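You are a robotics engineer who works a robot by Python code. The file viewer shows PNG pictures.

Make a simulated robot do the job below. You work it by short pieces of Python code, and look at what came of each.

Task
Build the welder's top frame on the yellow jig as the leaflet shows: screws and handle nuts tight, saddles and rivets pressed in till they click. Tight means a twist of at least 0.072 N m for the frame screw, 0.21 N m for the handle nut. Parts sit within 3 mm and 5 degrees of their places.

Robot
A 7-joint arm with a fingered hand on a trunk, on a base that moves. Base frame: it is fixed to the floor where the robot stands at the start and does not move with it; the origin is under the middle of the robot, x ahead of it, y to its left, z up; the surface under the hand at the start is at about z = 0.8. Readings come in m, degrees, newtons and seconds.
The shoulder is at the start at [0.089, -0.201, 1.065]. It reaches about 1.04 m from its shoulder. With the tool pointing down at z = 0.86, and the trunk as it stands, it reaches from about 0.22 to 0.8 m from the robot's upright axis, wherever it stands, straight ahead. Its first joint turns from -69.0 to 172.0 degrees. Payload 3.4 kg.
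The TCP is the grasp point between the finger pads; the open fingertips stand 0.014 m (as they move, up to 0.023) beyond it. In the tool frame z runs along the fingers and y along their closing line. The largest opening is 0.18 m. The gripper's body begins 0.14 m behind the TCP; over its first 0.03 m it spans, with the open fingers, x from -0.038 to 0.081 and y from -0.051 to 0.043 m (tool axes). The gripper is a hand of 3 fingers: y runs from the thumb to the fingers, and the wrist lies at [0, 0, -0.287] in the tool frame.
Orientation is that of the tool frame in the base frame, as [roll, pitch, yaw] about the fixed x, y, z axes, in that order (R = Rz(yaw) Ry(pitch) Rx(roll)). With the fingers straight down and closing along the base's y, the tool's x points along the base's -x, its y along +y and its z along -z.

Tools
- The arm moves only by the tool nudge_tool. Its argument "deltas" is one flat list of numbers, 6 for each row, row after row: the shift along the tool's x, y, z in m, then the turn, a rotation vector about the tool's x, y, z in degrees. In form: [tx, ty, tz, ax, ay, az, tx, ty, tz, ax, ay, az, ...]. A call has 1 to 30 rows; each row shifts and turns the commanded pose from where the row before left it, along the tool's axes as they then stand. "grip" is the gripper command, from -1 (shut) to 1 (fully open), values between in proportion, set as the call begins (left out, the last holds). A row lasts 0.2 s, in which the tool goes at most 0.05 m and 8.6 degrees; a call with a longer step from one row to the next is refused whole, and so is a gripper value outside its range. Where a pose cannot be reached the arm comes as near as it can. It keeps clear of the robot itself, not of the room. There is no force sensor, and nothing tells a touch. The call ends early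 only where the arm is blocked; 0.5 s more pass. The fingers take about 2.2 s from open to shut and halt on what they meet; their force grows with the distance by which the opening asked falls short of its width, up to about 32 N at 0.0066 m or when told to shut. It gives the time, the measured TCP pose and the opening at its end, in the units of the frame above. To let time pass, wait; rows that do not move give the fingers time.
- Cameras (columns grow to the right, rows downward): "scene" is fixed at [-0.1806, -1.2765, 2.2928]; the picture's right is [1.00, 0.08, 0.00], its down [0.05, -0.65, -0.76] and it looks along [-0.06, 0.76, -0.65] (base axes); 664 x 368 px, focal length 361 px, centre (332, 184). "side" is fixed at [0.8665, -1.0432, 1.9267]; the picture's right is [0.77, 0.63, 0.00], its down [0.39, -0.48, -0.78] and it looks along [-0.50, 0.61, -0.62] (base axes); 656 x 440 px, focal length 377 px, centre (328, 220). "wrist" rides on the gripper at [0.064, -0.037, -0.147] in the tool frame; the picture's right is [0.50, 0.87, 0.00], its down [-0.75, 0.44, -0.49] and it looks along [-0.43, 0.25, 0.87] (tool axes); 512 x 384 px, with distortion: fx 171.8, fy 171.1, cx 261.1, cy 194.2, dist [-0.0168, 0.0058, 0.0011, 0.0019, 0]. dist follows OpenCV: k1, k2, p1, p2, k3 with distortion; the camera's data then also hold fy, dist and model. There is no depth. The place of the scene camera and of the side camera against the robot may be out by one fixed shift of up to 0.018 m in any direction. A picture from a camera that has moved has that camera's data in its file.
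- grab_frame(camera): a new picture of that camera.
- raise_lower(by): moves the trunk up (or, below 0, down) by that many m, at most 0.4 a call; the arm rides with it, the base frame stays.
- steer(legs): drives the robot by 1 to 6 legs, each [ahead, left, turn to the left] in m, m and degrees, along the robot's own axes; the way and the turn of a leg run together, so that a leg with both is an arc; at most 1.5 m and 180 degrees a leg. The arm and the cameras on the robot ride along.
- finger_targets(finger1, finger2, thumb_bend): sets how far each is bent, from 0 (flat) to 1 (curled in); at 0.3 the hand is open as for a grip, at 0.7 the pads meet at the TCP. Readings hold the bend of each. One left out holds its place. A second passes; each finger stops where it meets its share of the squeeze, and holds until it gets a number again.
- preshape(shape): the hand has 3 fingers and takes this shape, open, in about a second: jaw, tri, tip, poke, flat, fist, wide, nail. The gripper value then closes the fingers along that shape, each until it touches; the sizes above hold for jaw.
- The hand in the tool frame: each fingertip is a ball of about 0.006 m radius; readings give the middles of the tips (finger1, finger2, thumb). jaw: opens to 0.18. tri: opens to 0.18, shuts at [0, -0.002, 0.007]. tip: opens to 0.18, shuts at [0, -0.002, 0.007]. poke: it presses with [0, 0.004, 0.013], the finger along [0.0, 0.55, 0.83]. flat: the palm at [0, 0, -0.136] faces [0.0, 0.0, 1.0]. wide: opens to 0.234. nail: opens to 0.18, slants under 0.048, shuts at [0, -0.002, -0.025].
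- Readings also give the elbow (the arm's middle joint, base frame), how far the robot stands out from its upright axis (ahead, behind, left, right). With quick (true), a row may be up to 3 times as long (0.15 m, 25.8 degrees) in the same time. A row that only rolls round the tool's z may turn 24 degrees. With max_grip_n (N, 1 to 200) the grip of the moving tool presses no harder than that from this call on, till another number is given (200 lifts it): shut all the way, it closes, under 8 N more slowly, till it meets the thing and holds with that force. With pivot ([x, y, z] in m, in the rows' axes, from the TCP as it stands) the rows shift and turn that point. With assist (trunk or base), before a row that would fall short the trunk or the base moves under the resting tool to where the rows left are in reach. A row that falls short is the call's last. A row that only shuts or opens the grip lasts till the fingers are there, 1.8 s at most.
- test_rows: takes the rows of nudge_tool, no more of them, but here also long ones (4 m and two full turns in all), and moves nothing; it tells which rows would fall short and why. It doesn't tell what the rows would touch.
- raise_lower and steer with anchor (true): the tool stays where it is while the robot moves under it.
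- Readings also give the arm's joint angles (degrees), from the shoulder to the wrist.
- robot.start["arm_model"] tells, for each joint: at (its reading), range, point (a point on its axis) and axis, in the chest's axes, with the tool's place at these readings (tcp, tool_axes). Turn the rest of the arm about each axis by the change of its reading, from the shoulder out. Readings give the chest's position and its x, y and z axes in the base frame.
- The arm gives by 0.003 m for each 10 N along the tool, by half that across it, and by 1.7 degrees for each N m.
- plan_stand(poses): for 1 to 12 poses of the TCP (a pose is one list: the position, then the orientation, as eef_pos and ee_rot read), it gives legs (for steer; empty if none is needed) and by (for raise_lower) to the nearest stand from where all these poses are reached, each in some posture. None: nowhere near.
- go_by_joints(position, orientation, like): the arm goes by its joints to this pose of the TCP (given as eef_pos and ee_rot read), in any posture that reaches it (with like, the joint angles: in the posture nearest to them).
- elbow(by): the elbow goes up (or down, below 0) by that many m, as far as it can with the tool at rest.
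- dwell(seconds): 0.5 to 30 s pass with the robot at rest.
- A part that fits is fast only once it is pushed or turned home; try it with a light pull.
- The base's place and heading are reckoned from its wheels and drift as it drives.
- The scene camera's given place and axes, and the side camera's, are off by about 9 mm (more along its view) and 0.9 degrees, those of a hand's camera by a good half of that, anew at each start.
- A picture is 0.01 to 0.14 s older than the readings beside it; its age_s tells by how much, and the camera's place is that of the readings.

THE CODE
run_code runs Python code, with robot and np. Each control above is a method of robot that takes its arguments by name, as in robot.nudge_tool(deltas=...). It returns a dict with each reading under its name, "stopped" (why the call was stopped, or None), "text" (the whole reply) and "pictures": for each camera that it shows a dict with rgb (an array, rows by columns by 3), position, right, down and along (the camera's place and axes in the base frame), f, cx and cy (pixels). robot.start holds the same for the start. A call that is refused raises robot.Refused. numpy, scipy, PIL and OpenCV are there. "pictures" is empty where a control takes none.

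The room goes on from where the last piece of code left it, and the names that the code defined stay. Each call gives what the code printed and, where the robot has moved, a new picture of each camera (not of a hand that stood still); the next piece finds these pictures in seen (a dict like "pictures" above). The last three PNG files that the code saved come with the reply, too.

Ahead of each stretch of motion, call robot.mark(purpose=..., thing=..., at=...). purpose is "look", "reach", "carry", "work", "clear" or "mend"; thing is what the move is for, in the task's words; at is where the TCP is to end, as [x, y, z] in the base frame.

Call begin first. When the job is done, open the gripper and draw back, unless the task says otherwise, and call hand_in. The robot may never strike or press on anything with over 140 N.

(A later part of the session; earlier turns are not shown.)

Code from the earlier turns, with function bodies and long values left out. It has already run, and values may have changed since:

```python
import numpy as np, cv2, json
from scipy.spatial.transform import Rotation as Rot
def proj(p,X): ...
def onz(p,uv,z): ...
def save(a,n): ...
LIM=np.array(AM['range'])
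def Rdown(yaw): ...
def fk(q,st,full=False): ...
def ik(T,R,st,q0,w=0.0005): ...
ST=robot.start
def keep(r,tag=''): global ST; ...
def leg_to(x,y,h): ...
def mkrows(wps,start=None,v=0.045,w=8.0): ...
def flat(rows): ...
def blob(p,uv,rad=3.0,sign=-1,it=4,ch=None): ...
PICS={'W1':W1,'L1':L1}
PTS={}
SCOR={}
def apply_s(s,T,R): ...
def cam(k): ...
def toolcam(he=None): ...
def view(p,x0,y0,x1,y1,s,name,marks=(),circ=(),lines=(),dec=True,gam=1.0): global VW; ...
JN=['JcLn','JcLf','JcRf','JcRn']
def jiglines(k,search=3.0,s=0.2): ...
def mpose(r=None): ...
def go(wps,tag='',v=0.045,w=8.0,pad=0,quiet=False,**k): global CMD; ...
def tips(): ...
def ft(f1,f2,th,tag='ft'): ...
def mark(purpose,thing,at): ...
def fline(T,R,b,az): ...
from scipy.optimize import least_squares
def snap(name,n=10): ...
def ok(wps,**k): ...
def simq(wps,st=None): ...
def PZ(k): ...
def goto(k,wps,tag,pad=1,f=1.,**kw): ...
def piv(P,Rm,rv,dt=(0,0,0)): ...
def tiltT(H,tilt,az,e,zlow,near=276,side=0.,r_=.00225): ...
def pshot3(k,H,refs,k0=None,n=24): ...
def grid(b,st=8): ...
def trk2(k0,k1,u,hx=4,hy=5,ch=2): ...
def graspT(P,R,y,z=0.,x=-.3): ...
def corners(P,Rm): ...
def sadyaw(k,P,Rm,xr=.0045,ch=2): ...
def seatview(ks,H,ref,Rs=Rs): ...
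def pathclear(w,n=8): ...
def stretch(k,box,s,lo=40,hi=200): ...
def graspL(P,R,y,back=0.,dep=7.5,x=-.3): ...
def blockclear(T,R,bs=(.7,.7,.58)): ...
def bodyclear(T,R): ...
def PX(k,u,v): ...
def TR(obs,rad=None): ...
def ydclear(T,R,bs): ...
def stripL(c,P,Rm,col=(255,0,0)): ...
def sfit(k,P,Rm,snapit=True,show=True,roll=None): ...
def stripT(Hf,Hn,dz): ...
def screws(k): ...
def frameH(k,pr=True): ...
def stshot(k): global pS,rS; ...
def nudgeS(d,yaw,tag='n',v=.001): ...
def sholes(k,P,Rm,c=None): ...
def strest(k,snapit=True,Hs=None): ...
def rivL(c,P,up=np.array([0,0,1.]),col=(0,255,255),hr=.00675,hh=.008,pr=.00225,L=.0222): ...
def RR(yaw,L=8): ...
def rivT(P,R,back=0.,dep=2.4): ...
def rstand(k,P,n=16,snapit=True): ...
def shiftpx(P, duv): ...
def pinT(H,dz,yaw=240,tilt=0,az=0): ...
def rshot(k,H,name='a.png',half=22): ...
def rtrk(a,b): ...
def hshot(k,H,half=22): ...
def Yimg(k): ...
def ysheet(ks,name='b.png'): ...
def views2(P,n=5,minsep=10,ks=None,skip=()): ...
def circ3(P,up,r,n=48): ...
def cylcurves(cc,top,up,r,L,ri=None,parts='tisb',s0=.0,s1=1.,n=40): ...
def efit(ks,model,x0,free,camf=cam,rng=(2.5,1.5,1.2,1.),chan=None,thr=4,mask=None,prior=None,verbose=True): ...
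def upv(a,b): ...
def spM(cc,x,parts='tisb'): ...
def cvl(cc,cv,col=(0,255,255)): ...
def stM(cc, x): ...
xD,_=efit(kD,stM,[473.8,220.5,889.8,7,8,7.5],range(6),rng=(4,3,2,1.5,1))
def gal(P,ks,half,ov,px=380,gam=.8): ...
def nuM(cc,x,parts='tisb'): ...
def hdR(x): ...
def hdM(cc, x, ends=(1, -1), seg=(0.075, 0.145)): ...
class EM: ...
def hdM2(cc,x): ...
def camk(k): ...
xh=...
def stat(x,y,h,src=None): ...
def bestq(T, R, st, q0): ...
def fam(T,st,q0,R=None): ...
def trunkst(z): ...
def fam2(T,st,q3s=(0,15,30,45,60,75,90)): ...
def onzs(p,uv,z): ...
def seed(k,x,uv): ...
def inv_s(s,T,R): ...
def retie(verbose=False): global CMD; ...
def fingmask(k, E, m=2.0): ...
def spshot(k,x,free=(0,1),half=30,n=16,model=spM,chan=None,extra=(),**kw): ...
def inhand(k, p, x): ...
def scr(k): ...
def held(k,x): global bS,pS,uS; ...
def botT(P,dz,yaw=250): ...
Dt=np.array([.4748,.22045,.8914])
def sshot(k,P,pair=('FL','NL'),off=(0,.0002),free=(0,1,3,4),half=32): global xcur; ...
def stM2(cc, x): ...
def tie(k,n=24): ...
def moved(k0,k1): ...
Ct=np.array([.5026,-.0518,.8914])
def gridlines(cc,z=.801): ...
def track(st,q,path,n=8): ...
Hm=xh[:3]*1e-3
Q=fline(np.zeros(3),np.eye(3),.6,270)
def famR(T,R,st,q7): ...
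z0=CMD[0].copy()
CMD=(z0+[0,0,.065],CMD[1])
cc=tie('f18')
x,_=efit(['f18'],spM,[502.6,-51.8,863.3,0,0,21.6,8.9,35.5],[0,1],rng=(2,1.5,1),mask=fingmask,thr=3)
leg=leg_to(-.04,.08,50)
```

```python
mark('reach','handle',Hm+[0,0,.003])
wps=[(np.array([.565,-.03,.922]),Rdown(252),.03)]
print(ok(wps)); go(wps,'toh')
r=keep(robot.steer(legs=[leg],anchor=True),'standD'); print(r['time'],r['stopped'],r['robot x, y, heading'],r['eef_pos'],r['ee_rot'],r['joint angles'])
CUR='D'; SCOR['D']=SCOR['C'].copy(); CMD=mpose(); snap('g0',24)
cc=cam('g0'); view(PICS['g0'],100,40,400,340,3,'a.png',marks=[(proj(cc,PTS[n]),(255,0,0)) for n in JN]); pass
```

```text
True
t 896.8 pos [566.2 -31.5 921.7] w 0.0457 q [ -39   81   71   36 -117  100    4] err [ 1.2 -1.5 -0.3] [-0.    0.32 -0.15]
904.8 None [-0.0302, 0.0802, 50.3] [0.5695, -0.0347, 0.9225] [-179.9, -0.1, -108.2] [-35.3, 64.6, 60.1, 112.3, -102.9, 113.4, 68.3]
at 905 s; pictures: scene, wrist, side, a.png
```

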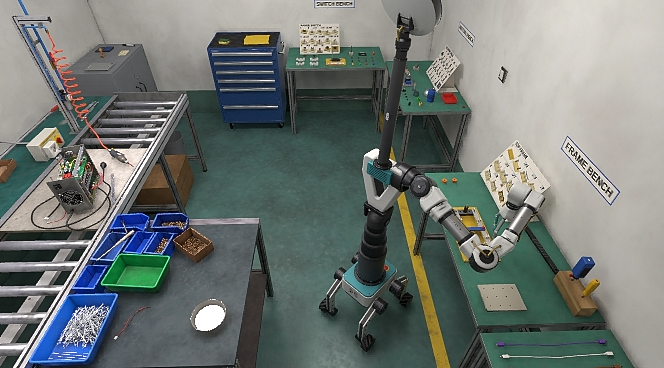

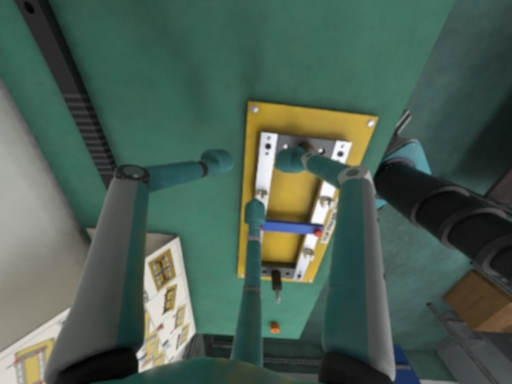

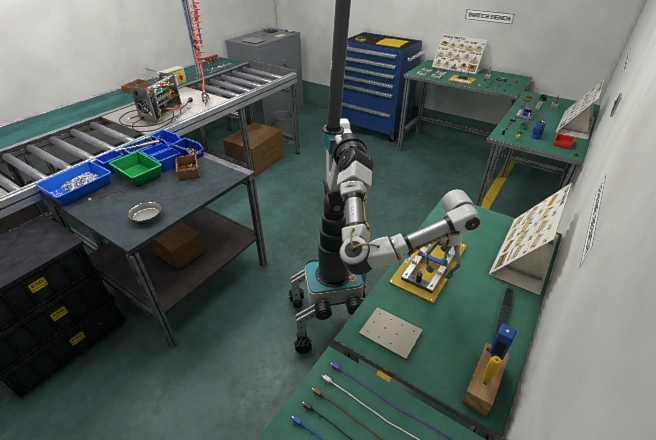

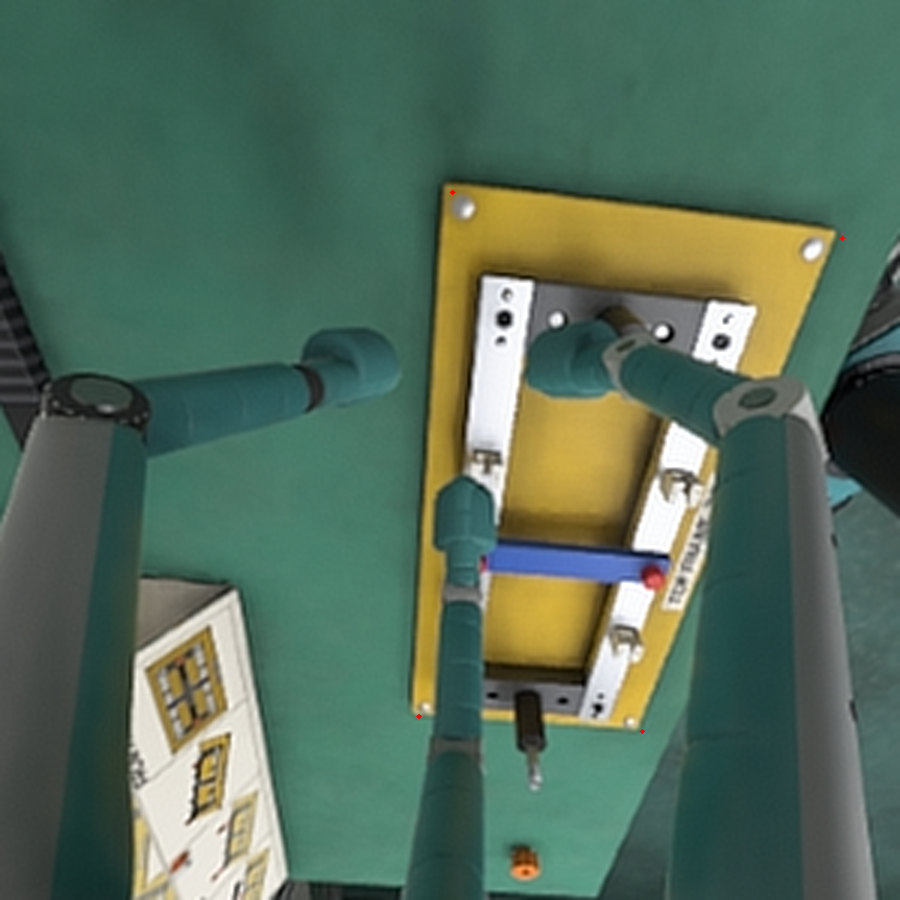

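```python
def shift_stand(k,name,uv):
    global CMD
    P=PTS[name]; d=P-onz(cam(k),uv,P[2]); raw=inv_s(SCOR[CUR],*CMD); SCOR[CUR][:2]+=d[:2]; CMD=apply_s(SCOR[CUR],*raw); print('shift',d*1e3)
shift_stand('g0','JcRf',VW(444,184))
print(jiglines('g0',search=4)); retie(['g0']); print(jiglines('g0')); retie(['g0'])
print(SCOR['D'],ST['elbow'])
Rg=Rdown(xh[3]+180); Tg=Hm+Rg[:,1]*.006+Rg[:,0]*.003; Tg[2]=.8158
wps=[(np.array([.70,-.015,.90]),Rdown(268),.045),(Tg+[-.01,0,.05],Rg,.04),(Tg+[0,0,.02],Rg,.015)]
Mm=(Ct+Dt)/2; Rm_=Rdown(276)
full=wps+[(Tg,Rg),(Tg+[-.02,0,.09],Rg),(Mm+[0,0,.03],Rm_),(Mm+[0,0,-.015],Rm_)]
print(ok(full)); simq(full); print(Tg,blockclear(Tg,Rg,(.6,.6,.6)),bodyclear(Tg,Rg))
```

```text
shift [-4.19139776  2.40025169  0.        ]
JcLn-JcLf:22 JcLf-JcRf:63 JcRf-JcRn:70 JcRn-JcLn:34 
HE [ 0.97  9.33 -4.87] [ 0.272 -0.259  0.047] cost 796.5 3396 ('D', [-1.8, 3.1, -0.2], [-0.01, 0.01, 0.35])
g0 n 0 rms 0.00 d [-0.   0.  -0.1] [-0.02  0.04  0.  ] sd [0.6 0.6 0.5] [] lines [[0.1, -0.2], [-0.0, 0.0], [0.0, -0.0], [0.0, 0.1]]
JcLn-JcLf:22 JcLf-JcRf:68 JcRf-JcRn:69 JcRn-JcLn:34 
HE [ 0.97  9.33 -4.87] [ 0.273 -0.259  0.047] cost 796.5 3396 ('D', [-1.8, 3.1, -0.2], [-0.01, 0.01, 0.35])
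g0 n 0 rms 0.00 d [-0.   0.  -0.1] [-0.02  0.04  0.  ] sd [0.6 0.6 0.5] [] lines [[0.1, -0.2], [-0.0, 0.0], [0.0, -0.0], [0.0, 0.1]]
[-0.00184702  0.00306808 -0.00016372 -0.00010516  0.00023632  0.00619429] [0.3791, -0.3075, 1.0797]
True
[700 -15 900] [-35  83  44  84 -96  95  41] e 0.0000 elbow [ 0.45 -0.27  1.16] min z 1.09 wrist [ 0.7  -0.01  1.19]
[801  -4 866] [-54 102  37  57 -73  76  14] e 0.0000 elbow [ 0.5  -0.18  1.23] min z 1.18 wrist [ 0.8  -0.    1.15]
[811  -4 836] [-61 105  37  53 -67  72  11] e 0.0000 elbow [ 0.51 -0.16  1.22] min z 1.22 wrist [ 0.81 -0.    1.12]
[811  -4 816] [-64 106  37  53 -65  69  10] e 0.0000 elbow [ 0.51 -0.16  1.22] min z 1.22 wrist [ 0.81 -0.    1.1 ]
[791  -4 906] [-47 100  39  61 -78  83  16] e 0.0000 elbow [ 0.49 -0.2   1.23] min z 1.22 wrist [ 0.79 -0.    1.19]
[489  84 921] [-37  83  47 123 -92  98  72] e 0.0000 elbow [ 0.45 -0.27  1.16] min z 1.16 wrist [0.49 0.08 1.21]
[489  84 876] [-40  82  42 122 -96  91  71] e 0.0000 elbow [ 0.44 -0.27  1.16] min z 1.16 wrist [0.49 0.08 1.16]
[ 0.81109101 -0.00384346  0.8158    ] [(-8.9, 129.2), (-7.2, 216.9), (-10.2, 193.1)] 116.8
at 905 s; pictures: scene, wrist, side
```

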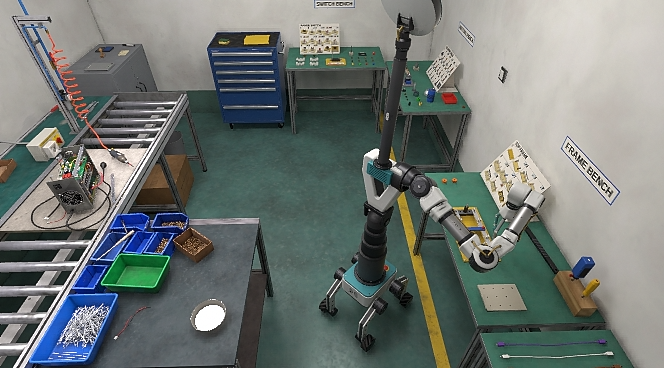

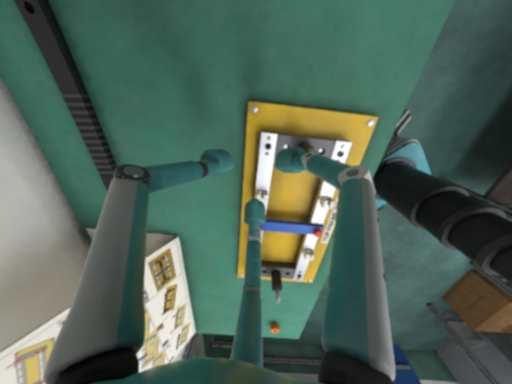

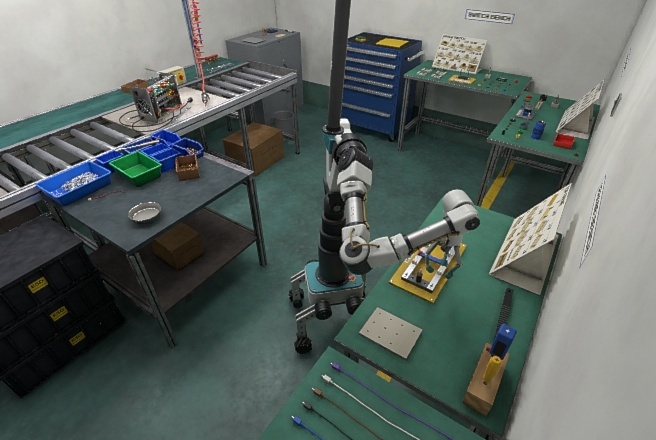

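```python
go(wps,'toh',pad=1,max_grip_n=14)
snap('g1',24); cc=cam('g1')
xh1,ob_=efit(['g1'],lambda cc,x:hdM(cc,x,seg=(.06,.145)),xh,[0,1,3],rng=(3,2,1.5,1),mask=fingmask)
T,R=PZ('g1'); print('centre in tool',R.T@(xh1[:3]*1e-3-T)*1e3,'pose-cmd',(T-CMD[0])*1e3,tips()); E,_,gd,_=ob_['g1']
view(PICS['g1'],150,0,420,300,4.5,'a.png',gam=.7,lines=cvl(cc,hdM(cc,xh1)),marks=[(e,(255,0,0)) for e in E[gd]]); pass
```

```text
t 907.2 pos [813.6  -3.9 834.9] w 0.0457 q [-56 105  30  55 -66  70  12] err [ 2.5 -0.  -0.9] [-0.32  0.06  0.01]
[816.37  -1.29 813.22 100.99   0.     0.    24.25 303.24  12.78 273.67
   8.2 ] sd [0.13 0.09 0.06] n 98 med 0.21
centre in tool [-2.3417235  -4.12924823 21.70904317] pose-cmd [ 1.70425256 -0.44907343 -0.84863287] [[25.7, 14.6, 8.1], [-27.1, 14.4, 7.3], [0.5, -30.0, 8.0]]
at 907 s; pictures: scene, wrist, side, a.png
```

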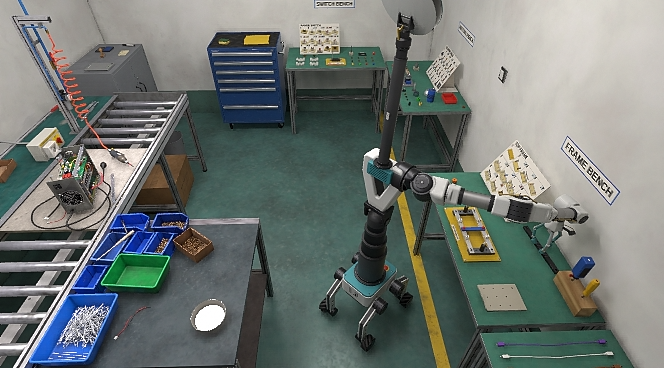

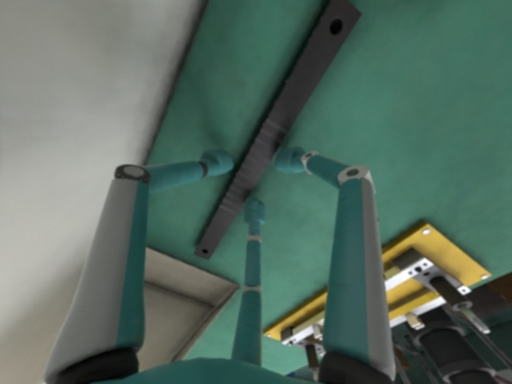

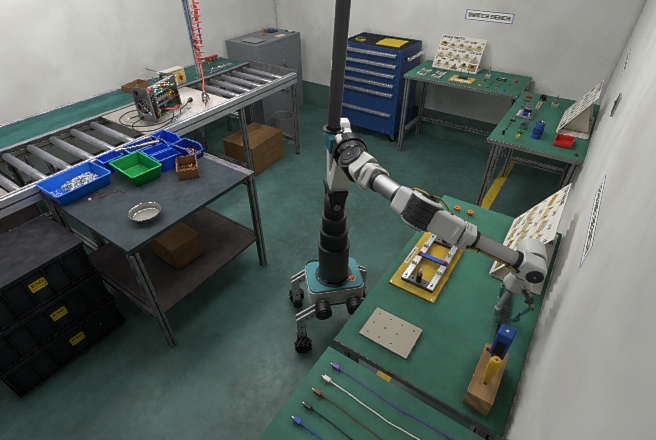

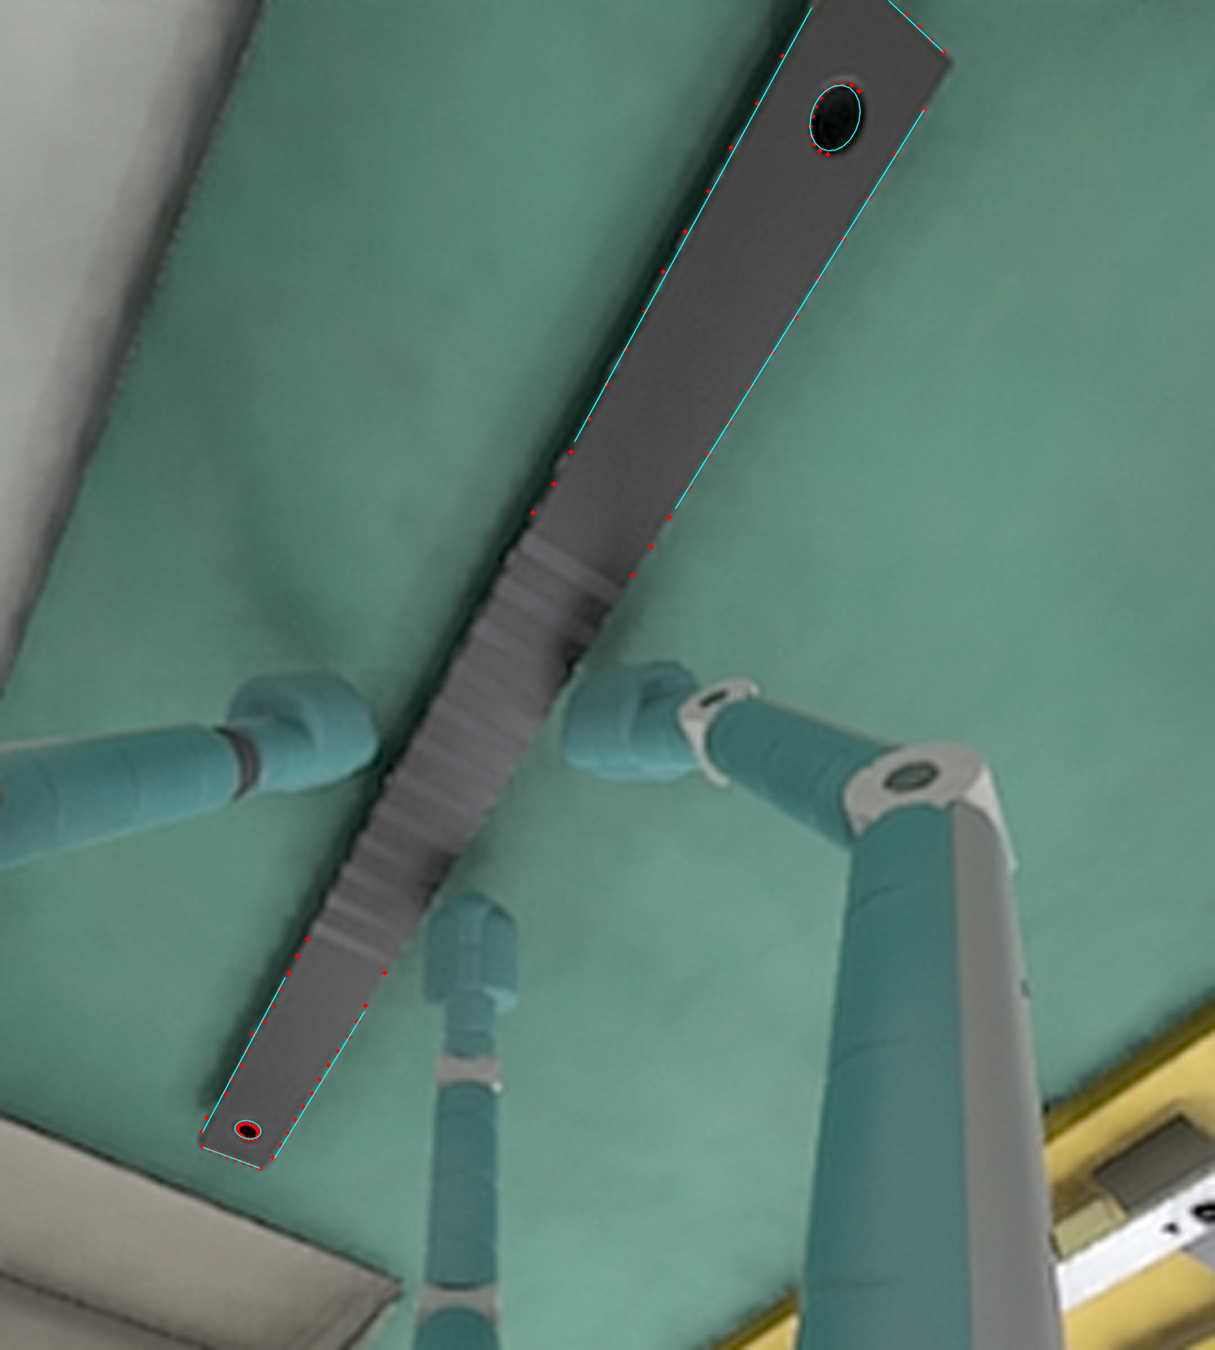

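```python
c=toolcam()
for dx in (-3,-6,-9,-12):
    print(dx,proj(c,np.array([dx+136.8,-5,2.6])*1e-3),proj(c,np.array([dx+141.2,-5,2.6])*1e-3),proj(c,np.array([dx-136.8,-5,2.6])*1e-3))
```

```text
-3 [344.85440882  15.08280023] [349.73604308   6.86901458] [199.58510021 261.41666726]
-6 [341.62923581  20.50770641] [346.3875744   12.50349504] [198.82123552 262.72961922]
-9 [338.48248967  25.79974805] [343.12429472  17.99308311] [198.06616423 264.02762089]
-12 [335.41013051  30.96608745] [339.94147819  23.34618943] [197.31973471 265.3109255 ]
at 907 s; pictures: none, as the robot has not moved
```

```python
Hm=xh1[:3]*1e-3; Rg=Rdown(xh1[3]+180); Tg=Hm+Rg[:,1]*.0061+Rg[:,0]*.004; Tg[2]=.8155
goto('g1',[(Tg+[0,0,.008],Rg,.008),(Tg,Rg,.004)],'toh',pad=1)
def hfit(k,x,free=(0,1,3),rng=(3,2,1.5,1),prior=None):
    y,ob_=efit([k],lambda cc,x:hdM(cc,x,seg=(.06,.145)),x,list(free),rng=rng,mask=fingmask2,prior=prior,verbose=False); T,R=PZ(k); Rr=R.T@hdR(y)
    print(k,'handle',np.round(y[:6],2),'in tool',np.round(R.T@(y[:3]*1e-3-T)*1e3,1),'axis in tool',np.round(np.degrees(Rr[1:,0]*np.sign(Rr[0,0])),2),'roll',np.round(np.degrees(Rr[1,2]),1),'TCP z %.1f'%(T[2]*1e3),'pose-cmd',np.round((T-CMD[0])*1e3,1),tips()); return y,ob_[k]
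def fingmask2(k,E):
    Q=np.vstack([proj(c,fline(np.zeros(3),np.eye(3),b,az)) for b,az in zip(ST['bend'],(30,150,270))])
    return np.linalg.norm(E[:,None]-Q[None],axis=2).min(1)>15
snap('g2',16); y2,_=hfit('g2',xh1)
```

```text
t 909.5 pos [810.   -6.8 816.2] w 0.0457 q [-58 104  30  56 -65  68  11] err [ 0.6 -0.9 -0.2] [ 0.01  0.06 -0.09]
g2 handle [815.94  -1.1  813.22 100.91   0.     0.  ] in tool [-5.  -7.4  3.4] axis in tool [-0.02 -0.16] roll -0.1 TCP z 816.6 pose-cmd [ 0.2 -1.5  0.2] [[25.7, 14.6, 8.1], [-27.1, 14.4, 7.3], [0.5, -30.0, 8.0]]
at 910 s; pictures: scene, wrist, side
```

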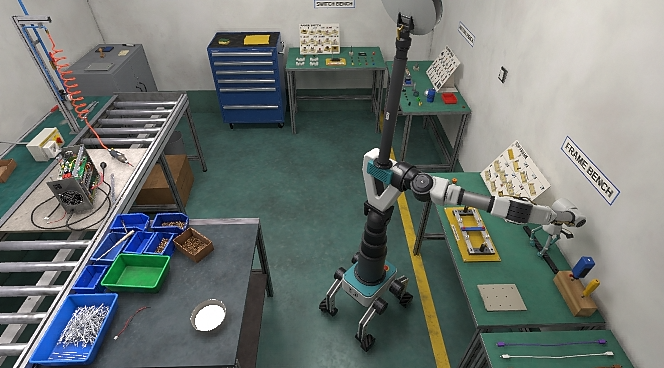

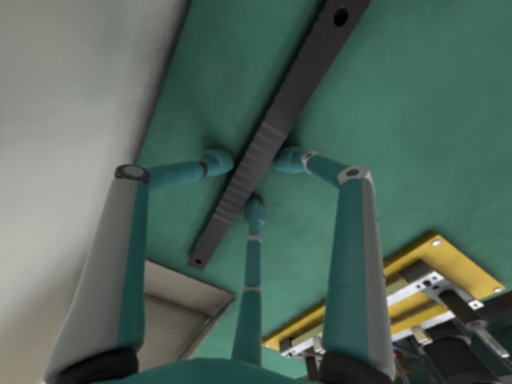

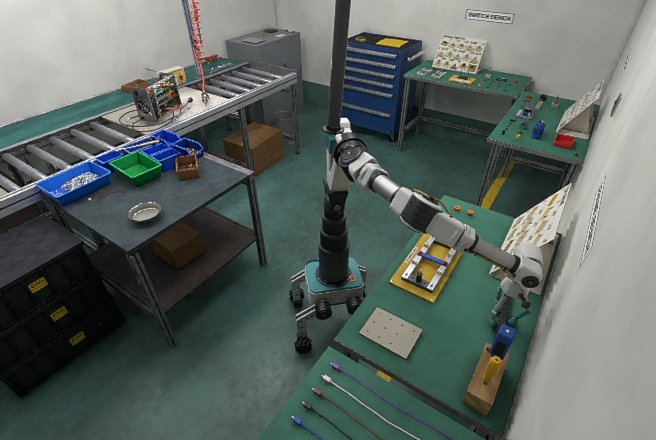

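```python
ft(.636,.636,.68)
snap('g3',16); y3,_=hfit('g3',y2,rng=(5,3,2,1.5,1))
```

```text
t 910.9 None w 0.0223 bend [0.63, 0.63, 0.66] tips [[18.8, 13.0, 7.3], [-19.0, 13.6, 6.8], [-0.7, -18.6, 8.7]] err [ 0.2 -1.4 -0.7]
g3 handle [ 101.67 -190.56  813.22 -248.28    0.      0.  ] in tool [ 45.8 729.3   2.1] axis in tool [-10.77  -0.15] roll -0.0 TCP z 816.1 pose-cmd [-0.2 -2.  -0.3] [[18.8, 13.0, 7.3], [-19.0, 13.6, 6.8], [-0.7, -18.6, 8.7]]
at 911 s; pictures: scene, wrist, side
```

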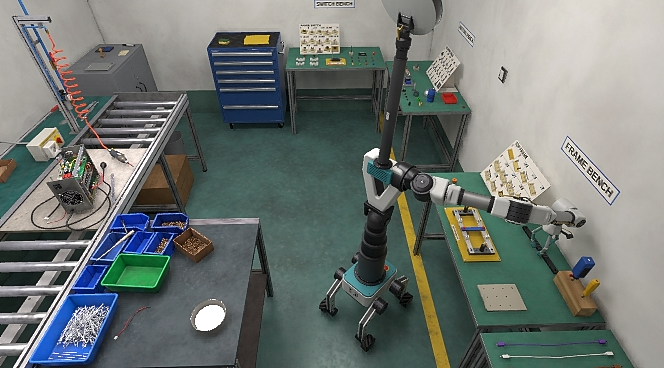

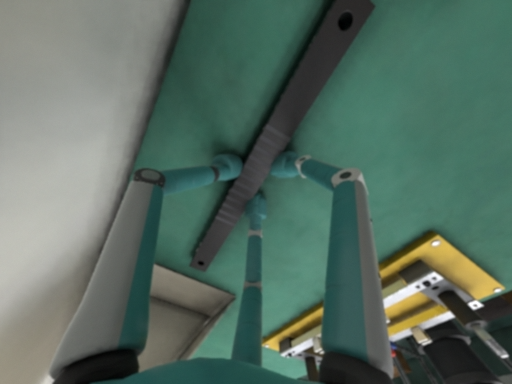

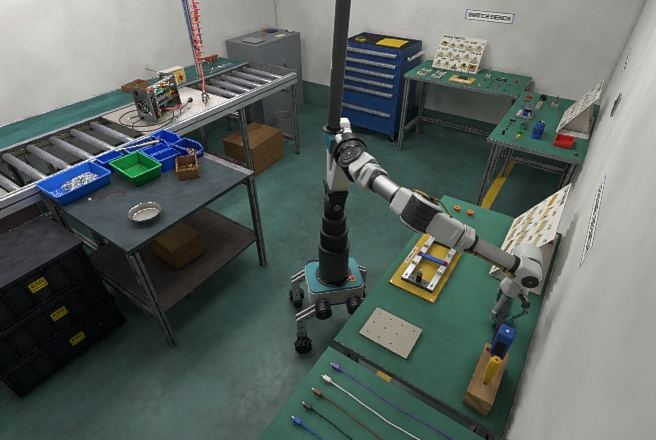

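```python
def hdH(cc,x,seg=(.07,.146)):
    P=x[:3]*1e-3; R=hdR(x); a,b,u=R.T; W,L,th,S,D=x[6:11]*1e-3; o=[]
    for e in (1,-1):
        o.append(('i',*circ3(P+a*e*S/2,u,D/2,20))); s=np.linspace(seg[0],seg[1],14)[:,None]
        o.append(('e',P+a*e*s+b*W/2,np.tile(b,(14,1))))      # finger side (b points to -x world)
        o.append(('e',P+a*e*s-b*W/2-u*th,np.tile(-b,(14,1)))) # thumb side: the lower edge is the outline
        t=np.linspace(-.4,.4,8)[:,None]; o.append(('e',P+a*e*L/2+b*W*t,np.tile(a*e,(8,1))))
    return o
def hseed(k,x):
    cc=cam(k); R=hdR(x); x=np.array(x,float); Hs=[]
    for e,rad in ((1,4.5),(-1,12)):
        P=x[:3]*1e-3+R[:,0]*e*x[9]/2e3; u=blob(PICS[k],proj(cc,P),rad,-1); Hs.append(onz(cc,u,P[2]))
    d=Hs[0]-Hs[1]; x[3]=np.degrees(np.arctan2(d[1],d[0])); x[:2]=(Hs[1]+d/np.linalg.norm(d)*x[9]/2e3)[:2]*1e3; return x
def hfit(k,x,free=(0,1,3),rng=(2,1.5,1),prior=None,seed=True,show=True,extra=()):
    x=hseed(k,x) if seed else x; cc=cam(k)
    y,ob_=efit([k],hdH,x,list(free),rng=rng,mask=fingmask2,prior=prior,verbose=False); T,R=PZ(k); Rr=R.T@hdR(y); E,_,gd,_=ob_[k]
    print(k,'handle',np.round(y[:6],2),'in tool',np.round(R.T@(y[:3]*1e-3-T)*1e3,1),'axis in tool',np.round(np.degrees(Rr[1:,0]*np.sign(Rr[0,0])),2),'roll',np.round(np.degrees(Rr[1,2]),1),'TCP z %.1f'%(T[2]*1e3),'pose-cmd',np.round((T-CMD[0])*1e3,1),tips())
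    if show:
        L=cvl(cc,hdH(cc,y))+list(extra); mk=[(e,(255,0,0)) for e in E[gd]]; u=proj(cc,y[:3]*1e-3+hdR(y)[:,0]*.137); v=proj(cc,y[:3]*1e-3-hdR(y)[:,0]*.137)
        A=view(PICS[k],int(v[0])-62,0,int(v[0])+38,100,9,None,gam=.6,lines=L,marks=mk); B=view(PICS[k],int(u[0])-20,int(u[1])-32,int(u[0])+30,int(u[1])+18,18,None,gam=.6,lines=L,marks=mk)
        save(np.hstack([A,B]),'a.png')
    return y
y2=hfit('g2',y2,show=False); y3=hfit('g3',y2+[-4,0,0,0,0,0,0,0,0,0,0])
efit(['g1','g2','g3'][:1],hdH,xh1,[0,1,3,6,8,9,10],rng=(2,1.5,1),mask=fingmask2); pass
```

```text
g2 handle [815.97  -1.1  813.22 100.86   0.     0.  ] in tool [-5.  -7.4  3.4] axis in tool [ 0.03 -0.16] roll -0.1 TCP z 816.6 pose-cmd [ 0.2 -1.5  0.2] [[18.8, 13.0, 7.3], [-19.0, 13.6, 6.8], [-0.7, -18.6, 8.7]]
g3 handle [811.7   -2.02 813.22 100.85   0.     0.  ] in tool [-5.3 -3.5  2.9] axis in tool [ 0.04 -0.16] roll -0.0 TCP z 816.1 pose-cmd [-0.2 -2.  -0.3] [[18.8, 13.0, 7.3], [-19.0, 13.6, 6.8], [-0.7, -18.6, 8.7]]
[815.76  -1.52 813.22 101.     0.     0.    22.68 303.24  19.09 273.59
   8.9 ] sd [0.17 0.12 0.06 0.31 5.03 0.26 0.1 ] n 100 med 0.12
at 911 s; pictures: a.png
```

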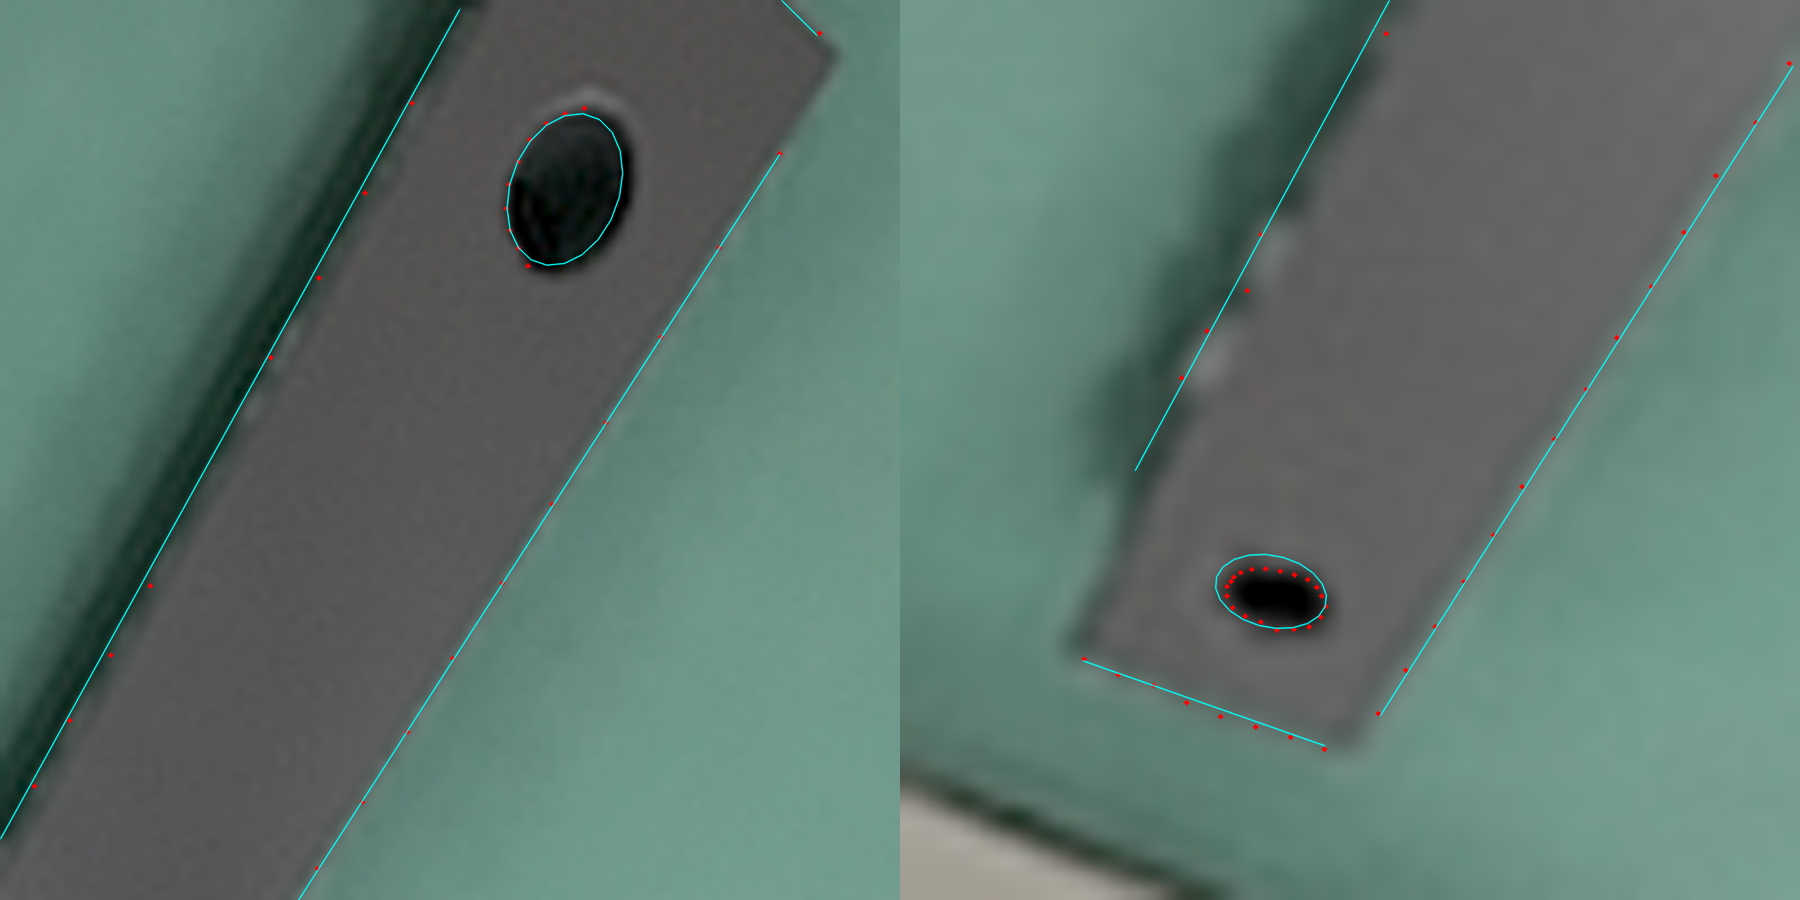

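```python
Mm=(Ct+Dt)/2
mark('carry','handle',[Mm[0]-.004,Mm[1]-.005,.879])
T,R=PZ('g3'); hP=R.T@(y3[:3]*1e-3-T); hR=R.T@hdR(y3)
def hguess(k,x=y3):
    T,R=PZ(k); y=np.array(x,float); y[:3]=(T+R@hP)*1e3; y[3:6]=Rot.from_matrix(R@hR).as_euler('ZYX',degrees=True); return y
go([(CMD[0]+[0,0,.005],CMD[1],.003),(CMD[0]+[-.004,.002,.022],CMD[1],.008)],'lift',pad=1)
snap('g4',16); y3[10]=8.9; y4=hfit('g4',hguess('g4',y3),(0,1,3,4),seed=False,rng=(3,2,1.5,1))
```

```text
t 912.5 pos [805.6  -4.7 838.1] w 0.0222 q [-47 106  19  58 -63  68  12] err [ 0.2 -0.8 -0.3] [ 0.01  0.06 -0.09]
g4 handle [808.7    0.74 835.22 100.96   0.87  -0.04] in tool [-5.8 -4.4  2.9] axis in tool [-0.06 -1.  ] roll -0.0 TCP z 838.1 pose-cmd [ 0.1 -1.9 -0.3] [[18.9, 11.7, 7.4], [-19.2, 11.9, 6.9], [0.4, -19.4, 8.9]]
at 913 s; pictures: scene, wrist, side, a.png
```

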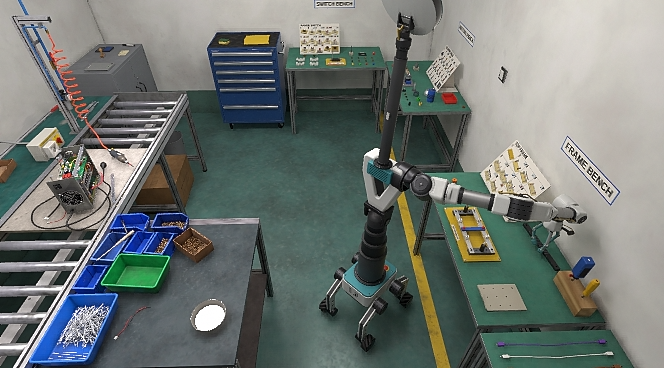

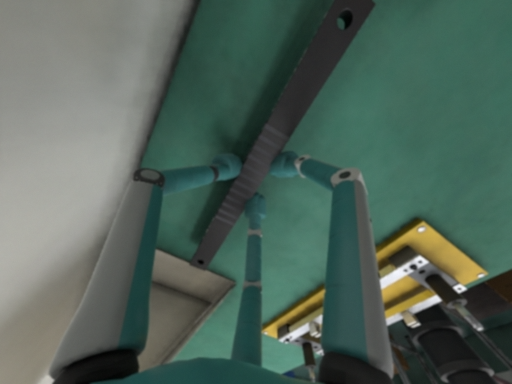

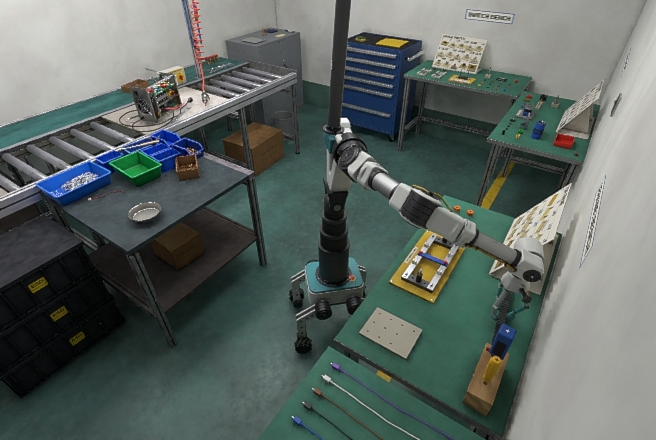

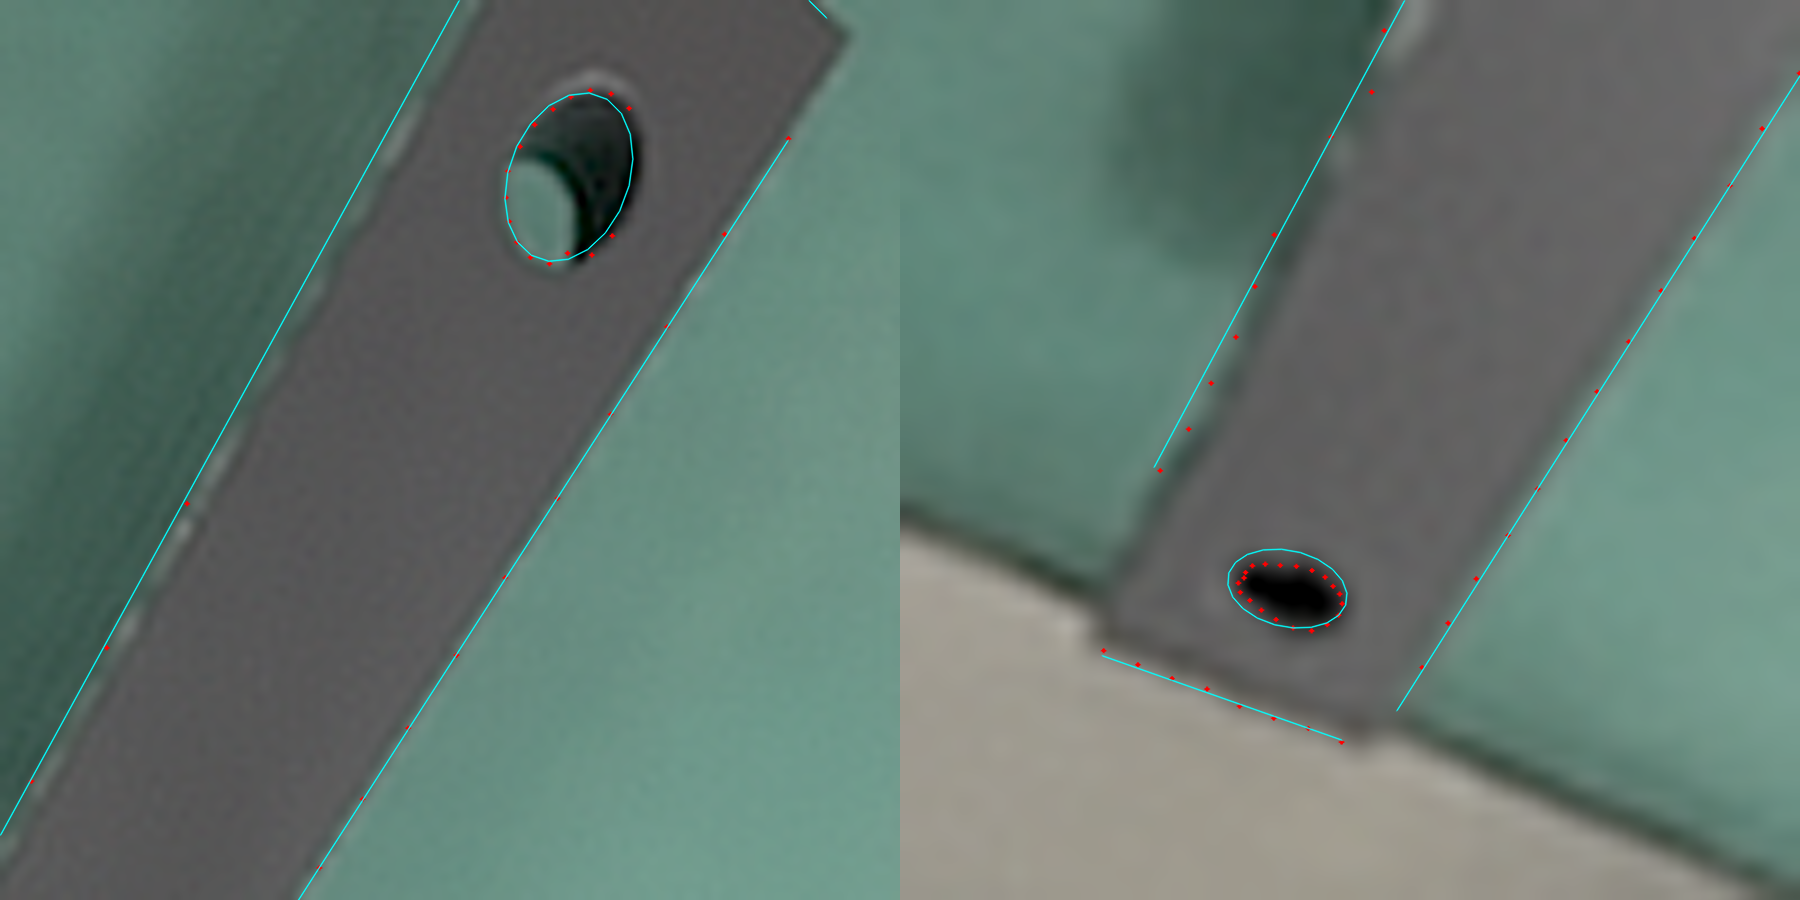

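```python
print({n:np.round(PTS[n]*1e3) for n in PTS if n.startswith(('lf','Lf'))})
cc=cam('g4'); print([np.round(onz(cc,u,.801)*1e3) for u in ((236,286),(147,243))])
y4b,_=efit(['g4'],hdH,y4,[0,1,3,4,6,10],rng=(2,1.5,1.2),mask=fingmask2)
```

```text
{'lf712_380': array([ 2805.,  1977., -1227.]), 'lf868_610': array([708., 276., 845.]), 'lf628_558': array([ 34120.,  36685., -46043.]), 'lf368_580': array([694., 468., 859.]), 'lf330_520': array([ 42619.,  91931., -57421.]), 'lf535_292': array([1170., 1053.,  465.]), 'lf860_505': array([ 4185.,  1426., -3518.]), 'lf240_605': array([ 46040., 131115., -83930.]), 'lf232_200': array([ -256., -1028.,  1160.]), 'lf885_355': array([756., 273., 934.]), 'lf1022_392': array([754., 220., 921.]), 'lf1052_290': array([776., 210., 955.]), 'lf838_288': array([768., 293., 956.]), 'lf897_130': array([ 798.,  272., 1009.]), 'lf508_612': array([693., 414., 848.]), 'lf535_520': array([712., 406., 879.]), 'lf1040_610': array([711., 209., 849.]), 'lf85_110': array([ 773.,  580., 1015.]), 'lf1015_505': array([732., 220., 883.]), 'LfBL': array([652., 605., 799.])}
[array([686., 191., 801.]), array([852., 194., 801.])]
[808.46   0.49 835.22 100.92   0.83  -0.04  23.5  303.24  12.78 273.67
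   9.25] sd [0.1  0.14 0.04 0.1  0.2  0.12] n 91 med 0.13
at 913 s; pictures: none, as the robot has not moved
```

```python
y4=y4b.copy()
def hheld(k,y):
    global hP,hR
    T,R=PZ(k); hP=R.T@(y[:3]*1e-3-T); hR=R.T@hdR(y)
hheld('g4',y4)
def handT(dz,off=(0,0),pitch=0.,dyaw=0.):
    # pose that puts the handle's underside dz above the stud tops; pitch>0 lowers the left (D) end
    d=Dt-Ct; Rh_=Rot.from_euler('ZY',[np.degrees(np.arctan2(d[1],d[0]))+dyaw,pitch],degrees=True).as_matrix(); R=Rh_@hR.T
    P=(Ct+Dt)/2+[off[0]*1e-3,off[1]*1e-3,dz*1e-3]+Rh_[:,2]*.0125
    return P-R@hP,R
T1,R1=handT(10,(26,2.6)); Rmid=Rot.from_matrix([CMD[1],R1]).mean().as_matrix()
wps=[(np.array([.775,-.003,.885]),CMD[1],.025),(np.array([.62,.0,.918]),Rmid,.04),(T1+[.02,-.012,.002],R1,.035),(T1,R1,.015)]
print(ok(wps)); go(wps,'ch',pad=1)
cc=tie('g5')
def studL(cc):
    up=np.array([0,0,1.]); L=[]
    for P in (Ct,Dt): L+=cvl(cc,cylcurves(cc,P,up,.00305,.01,None,'t')+cylcurves(cc,P,up,.0039,.028,None,'s'),(255,0,255))+cvl(cc,cylcurves(cc,P*[1,1,0]+[0,0,.8633],up,.0108,.0355,None,'tsb'),(255,255,0))
    return L
y5=hfit('g5',hguess('g5',y4),(0,1,3,4),seed=False,rng=(3,2,1.5,1),extra=studL(cc))
save(np.hstack([view(PICS['g5'],300,0,420,120,7.5,None,gam=.7,lines=cvl(cc,hdH(cc,y5))+studL(cc)),view(PICS['g5'],185,225,245,285,15,None,gam=.7,lines=cvl(cc,hdH(cc,y5))+studL(cc))]),'a.png')
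```

```text
True
t 916.5 pos [511.5  80.8 916.4] w 0.022 q [-28  78  40 120 -95 100  68] err [ 0.3 -0.1 -0.2] [ 0.12  0.18 -0.05]
g5 t 916.5 JcLn-JcLf:28 JcLf-JcRf:52 JcRf-JcRn:34 JcRn-JcLn:47  pose [511.2  80.5 916.8] pose-cmd [ 0.2 -0.6 -0.2] [[18.9, 11.7, 7.4], [-19.2, 11.9, 6.9], [0.4, -19.4, 8.9]]
g5 handle [514.16  87.03 914.05  95.87   0.19   0.12] in tool [-6.2 -3.6  2.9] axis in tool [-0.07 -1.38] roll -0.0 TCP z 916.8 pose-cmd [ 0.2 -0.6 -0.2] [[18.9, 11.7, 7.4], [-19.2, 11.9, 6.9], [0.4, -19.4, 8.9]]
at 916 s; pictures: scene, wrist, side, a.png
```

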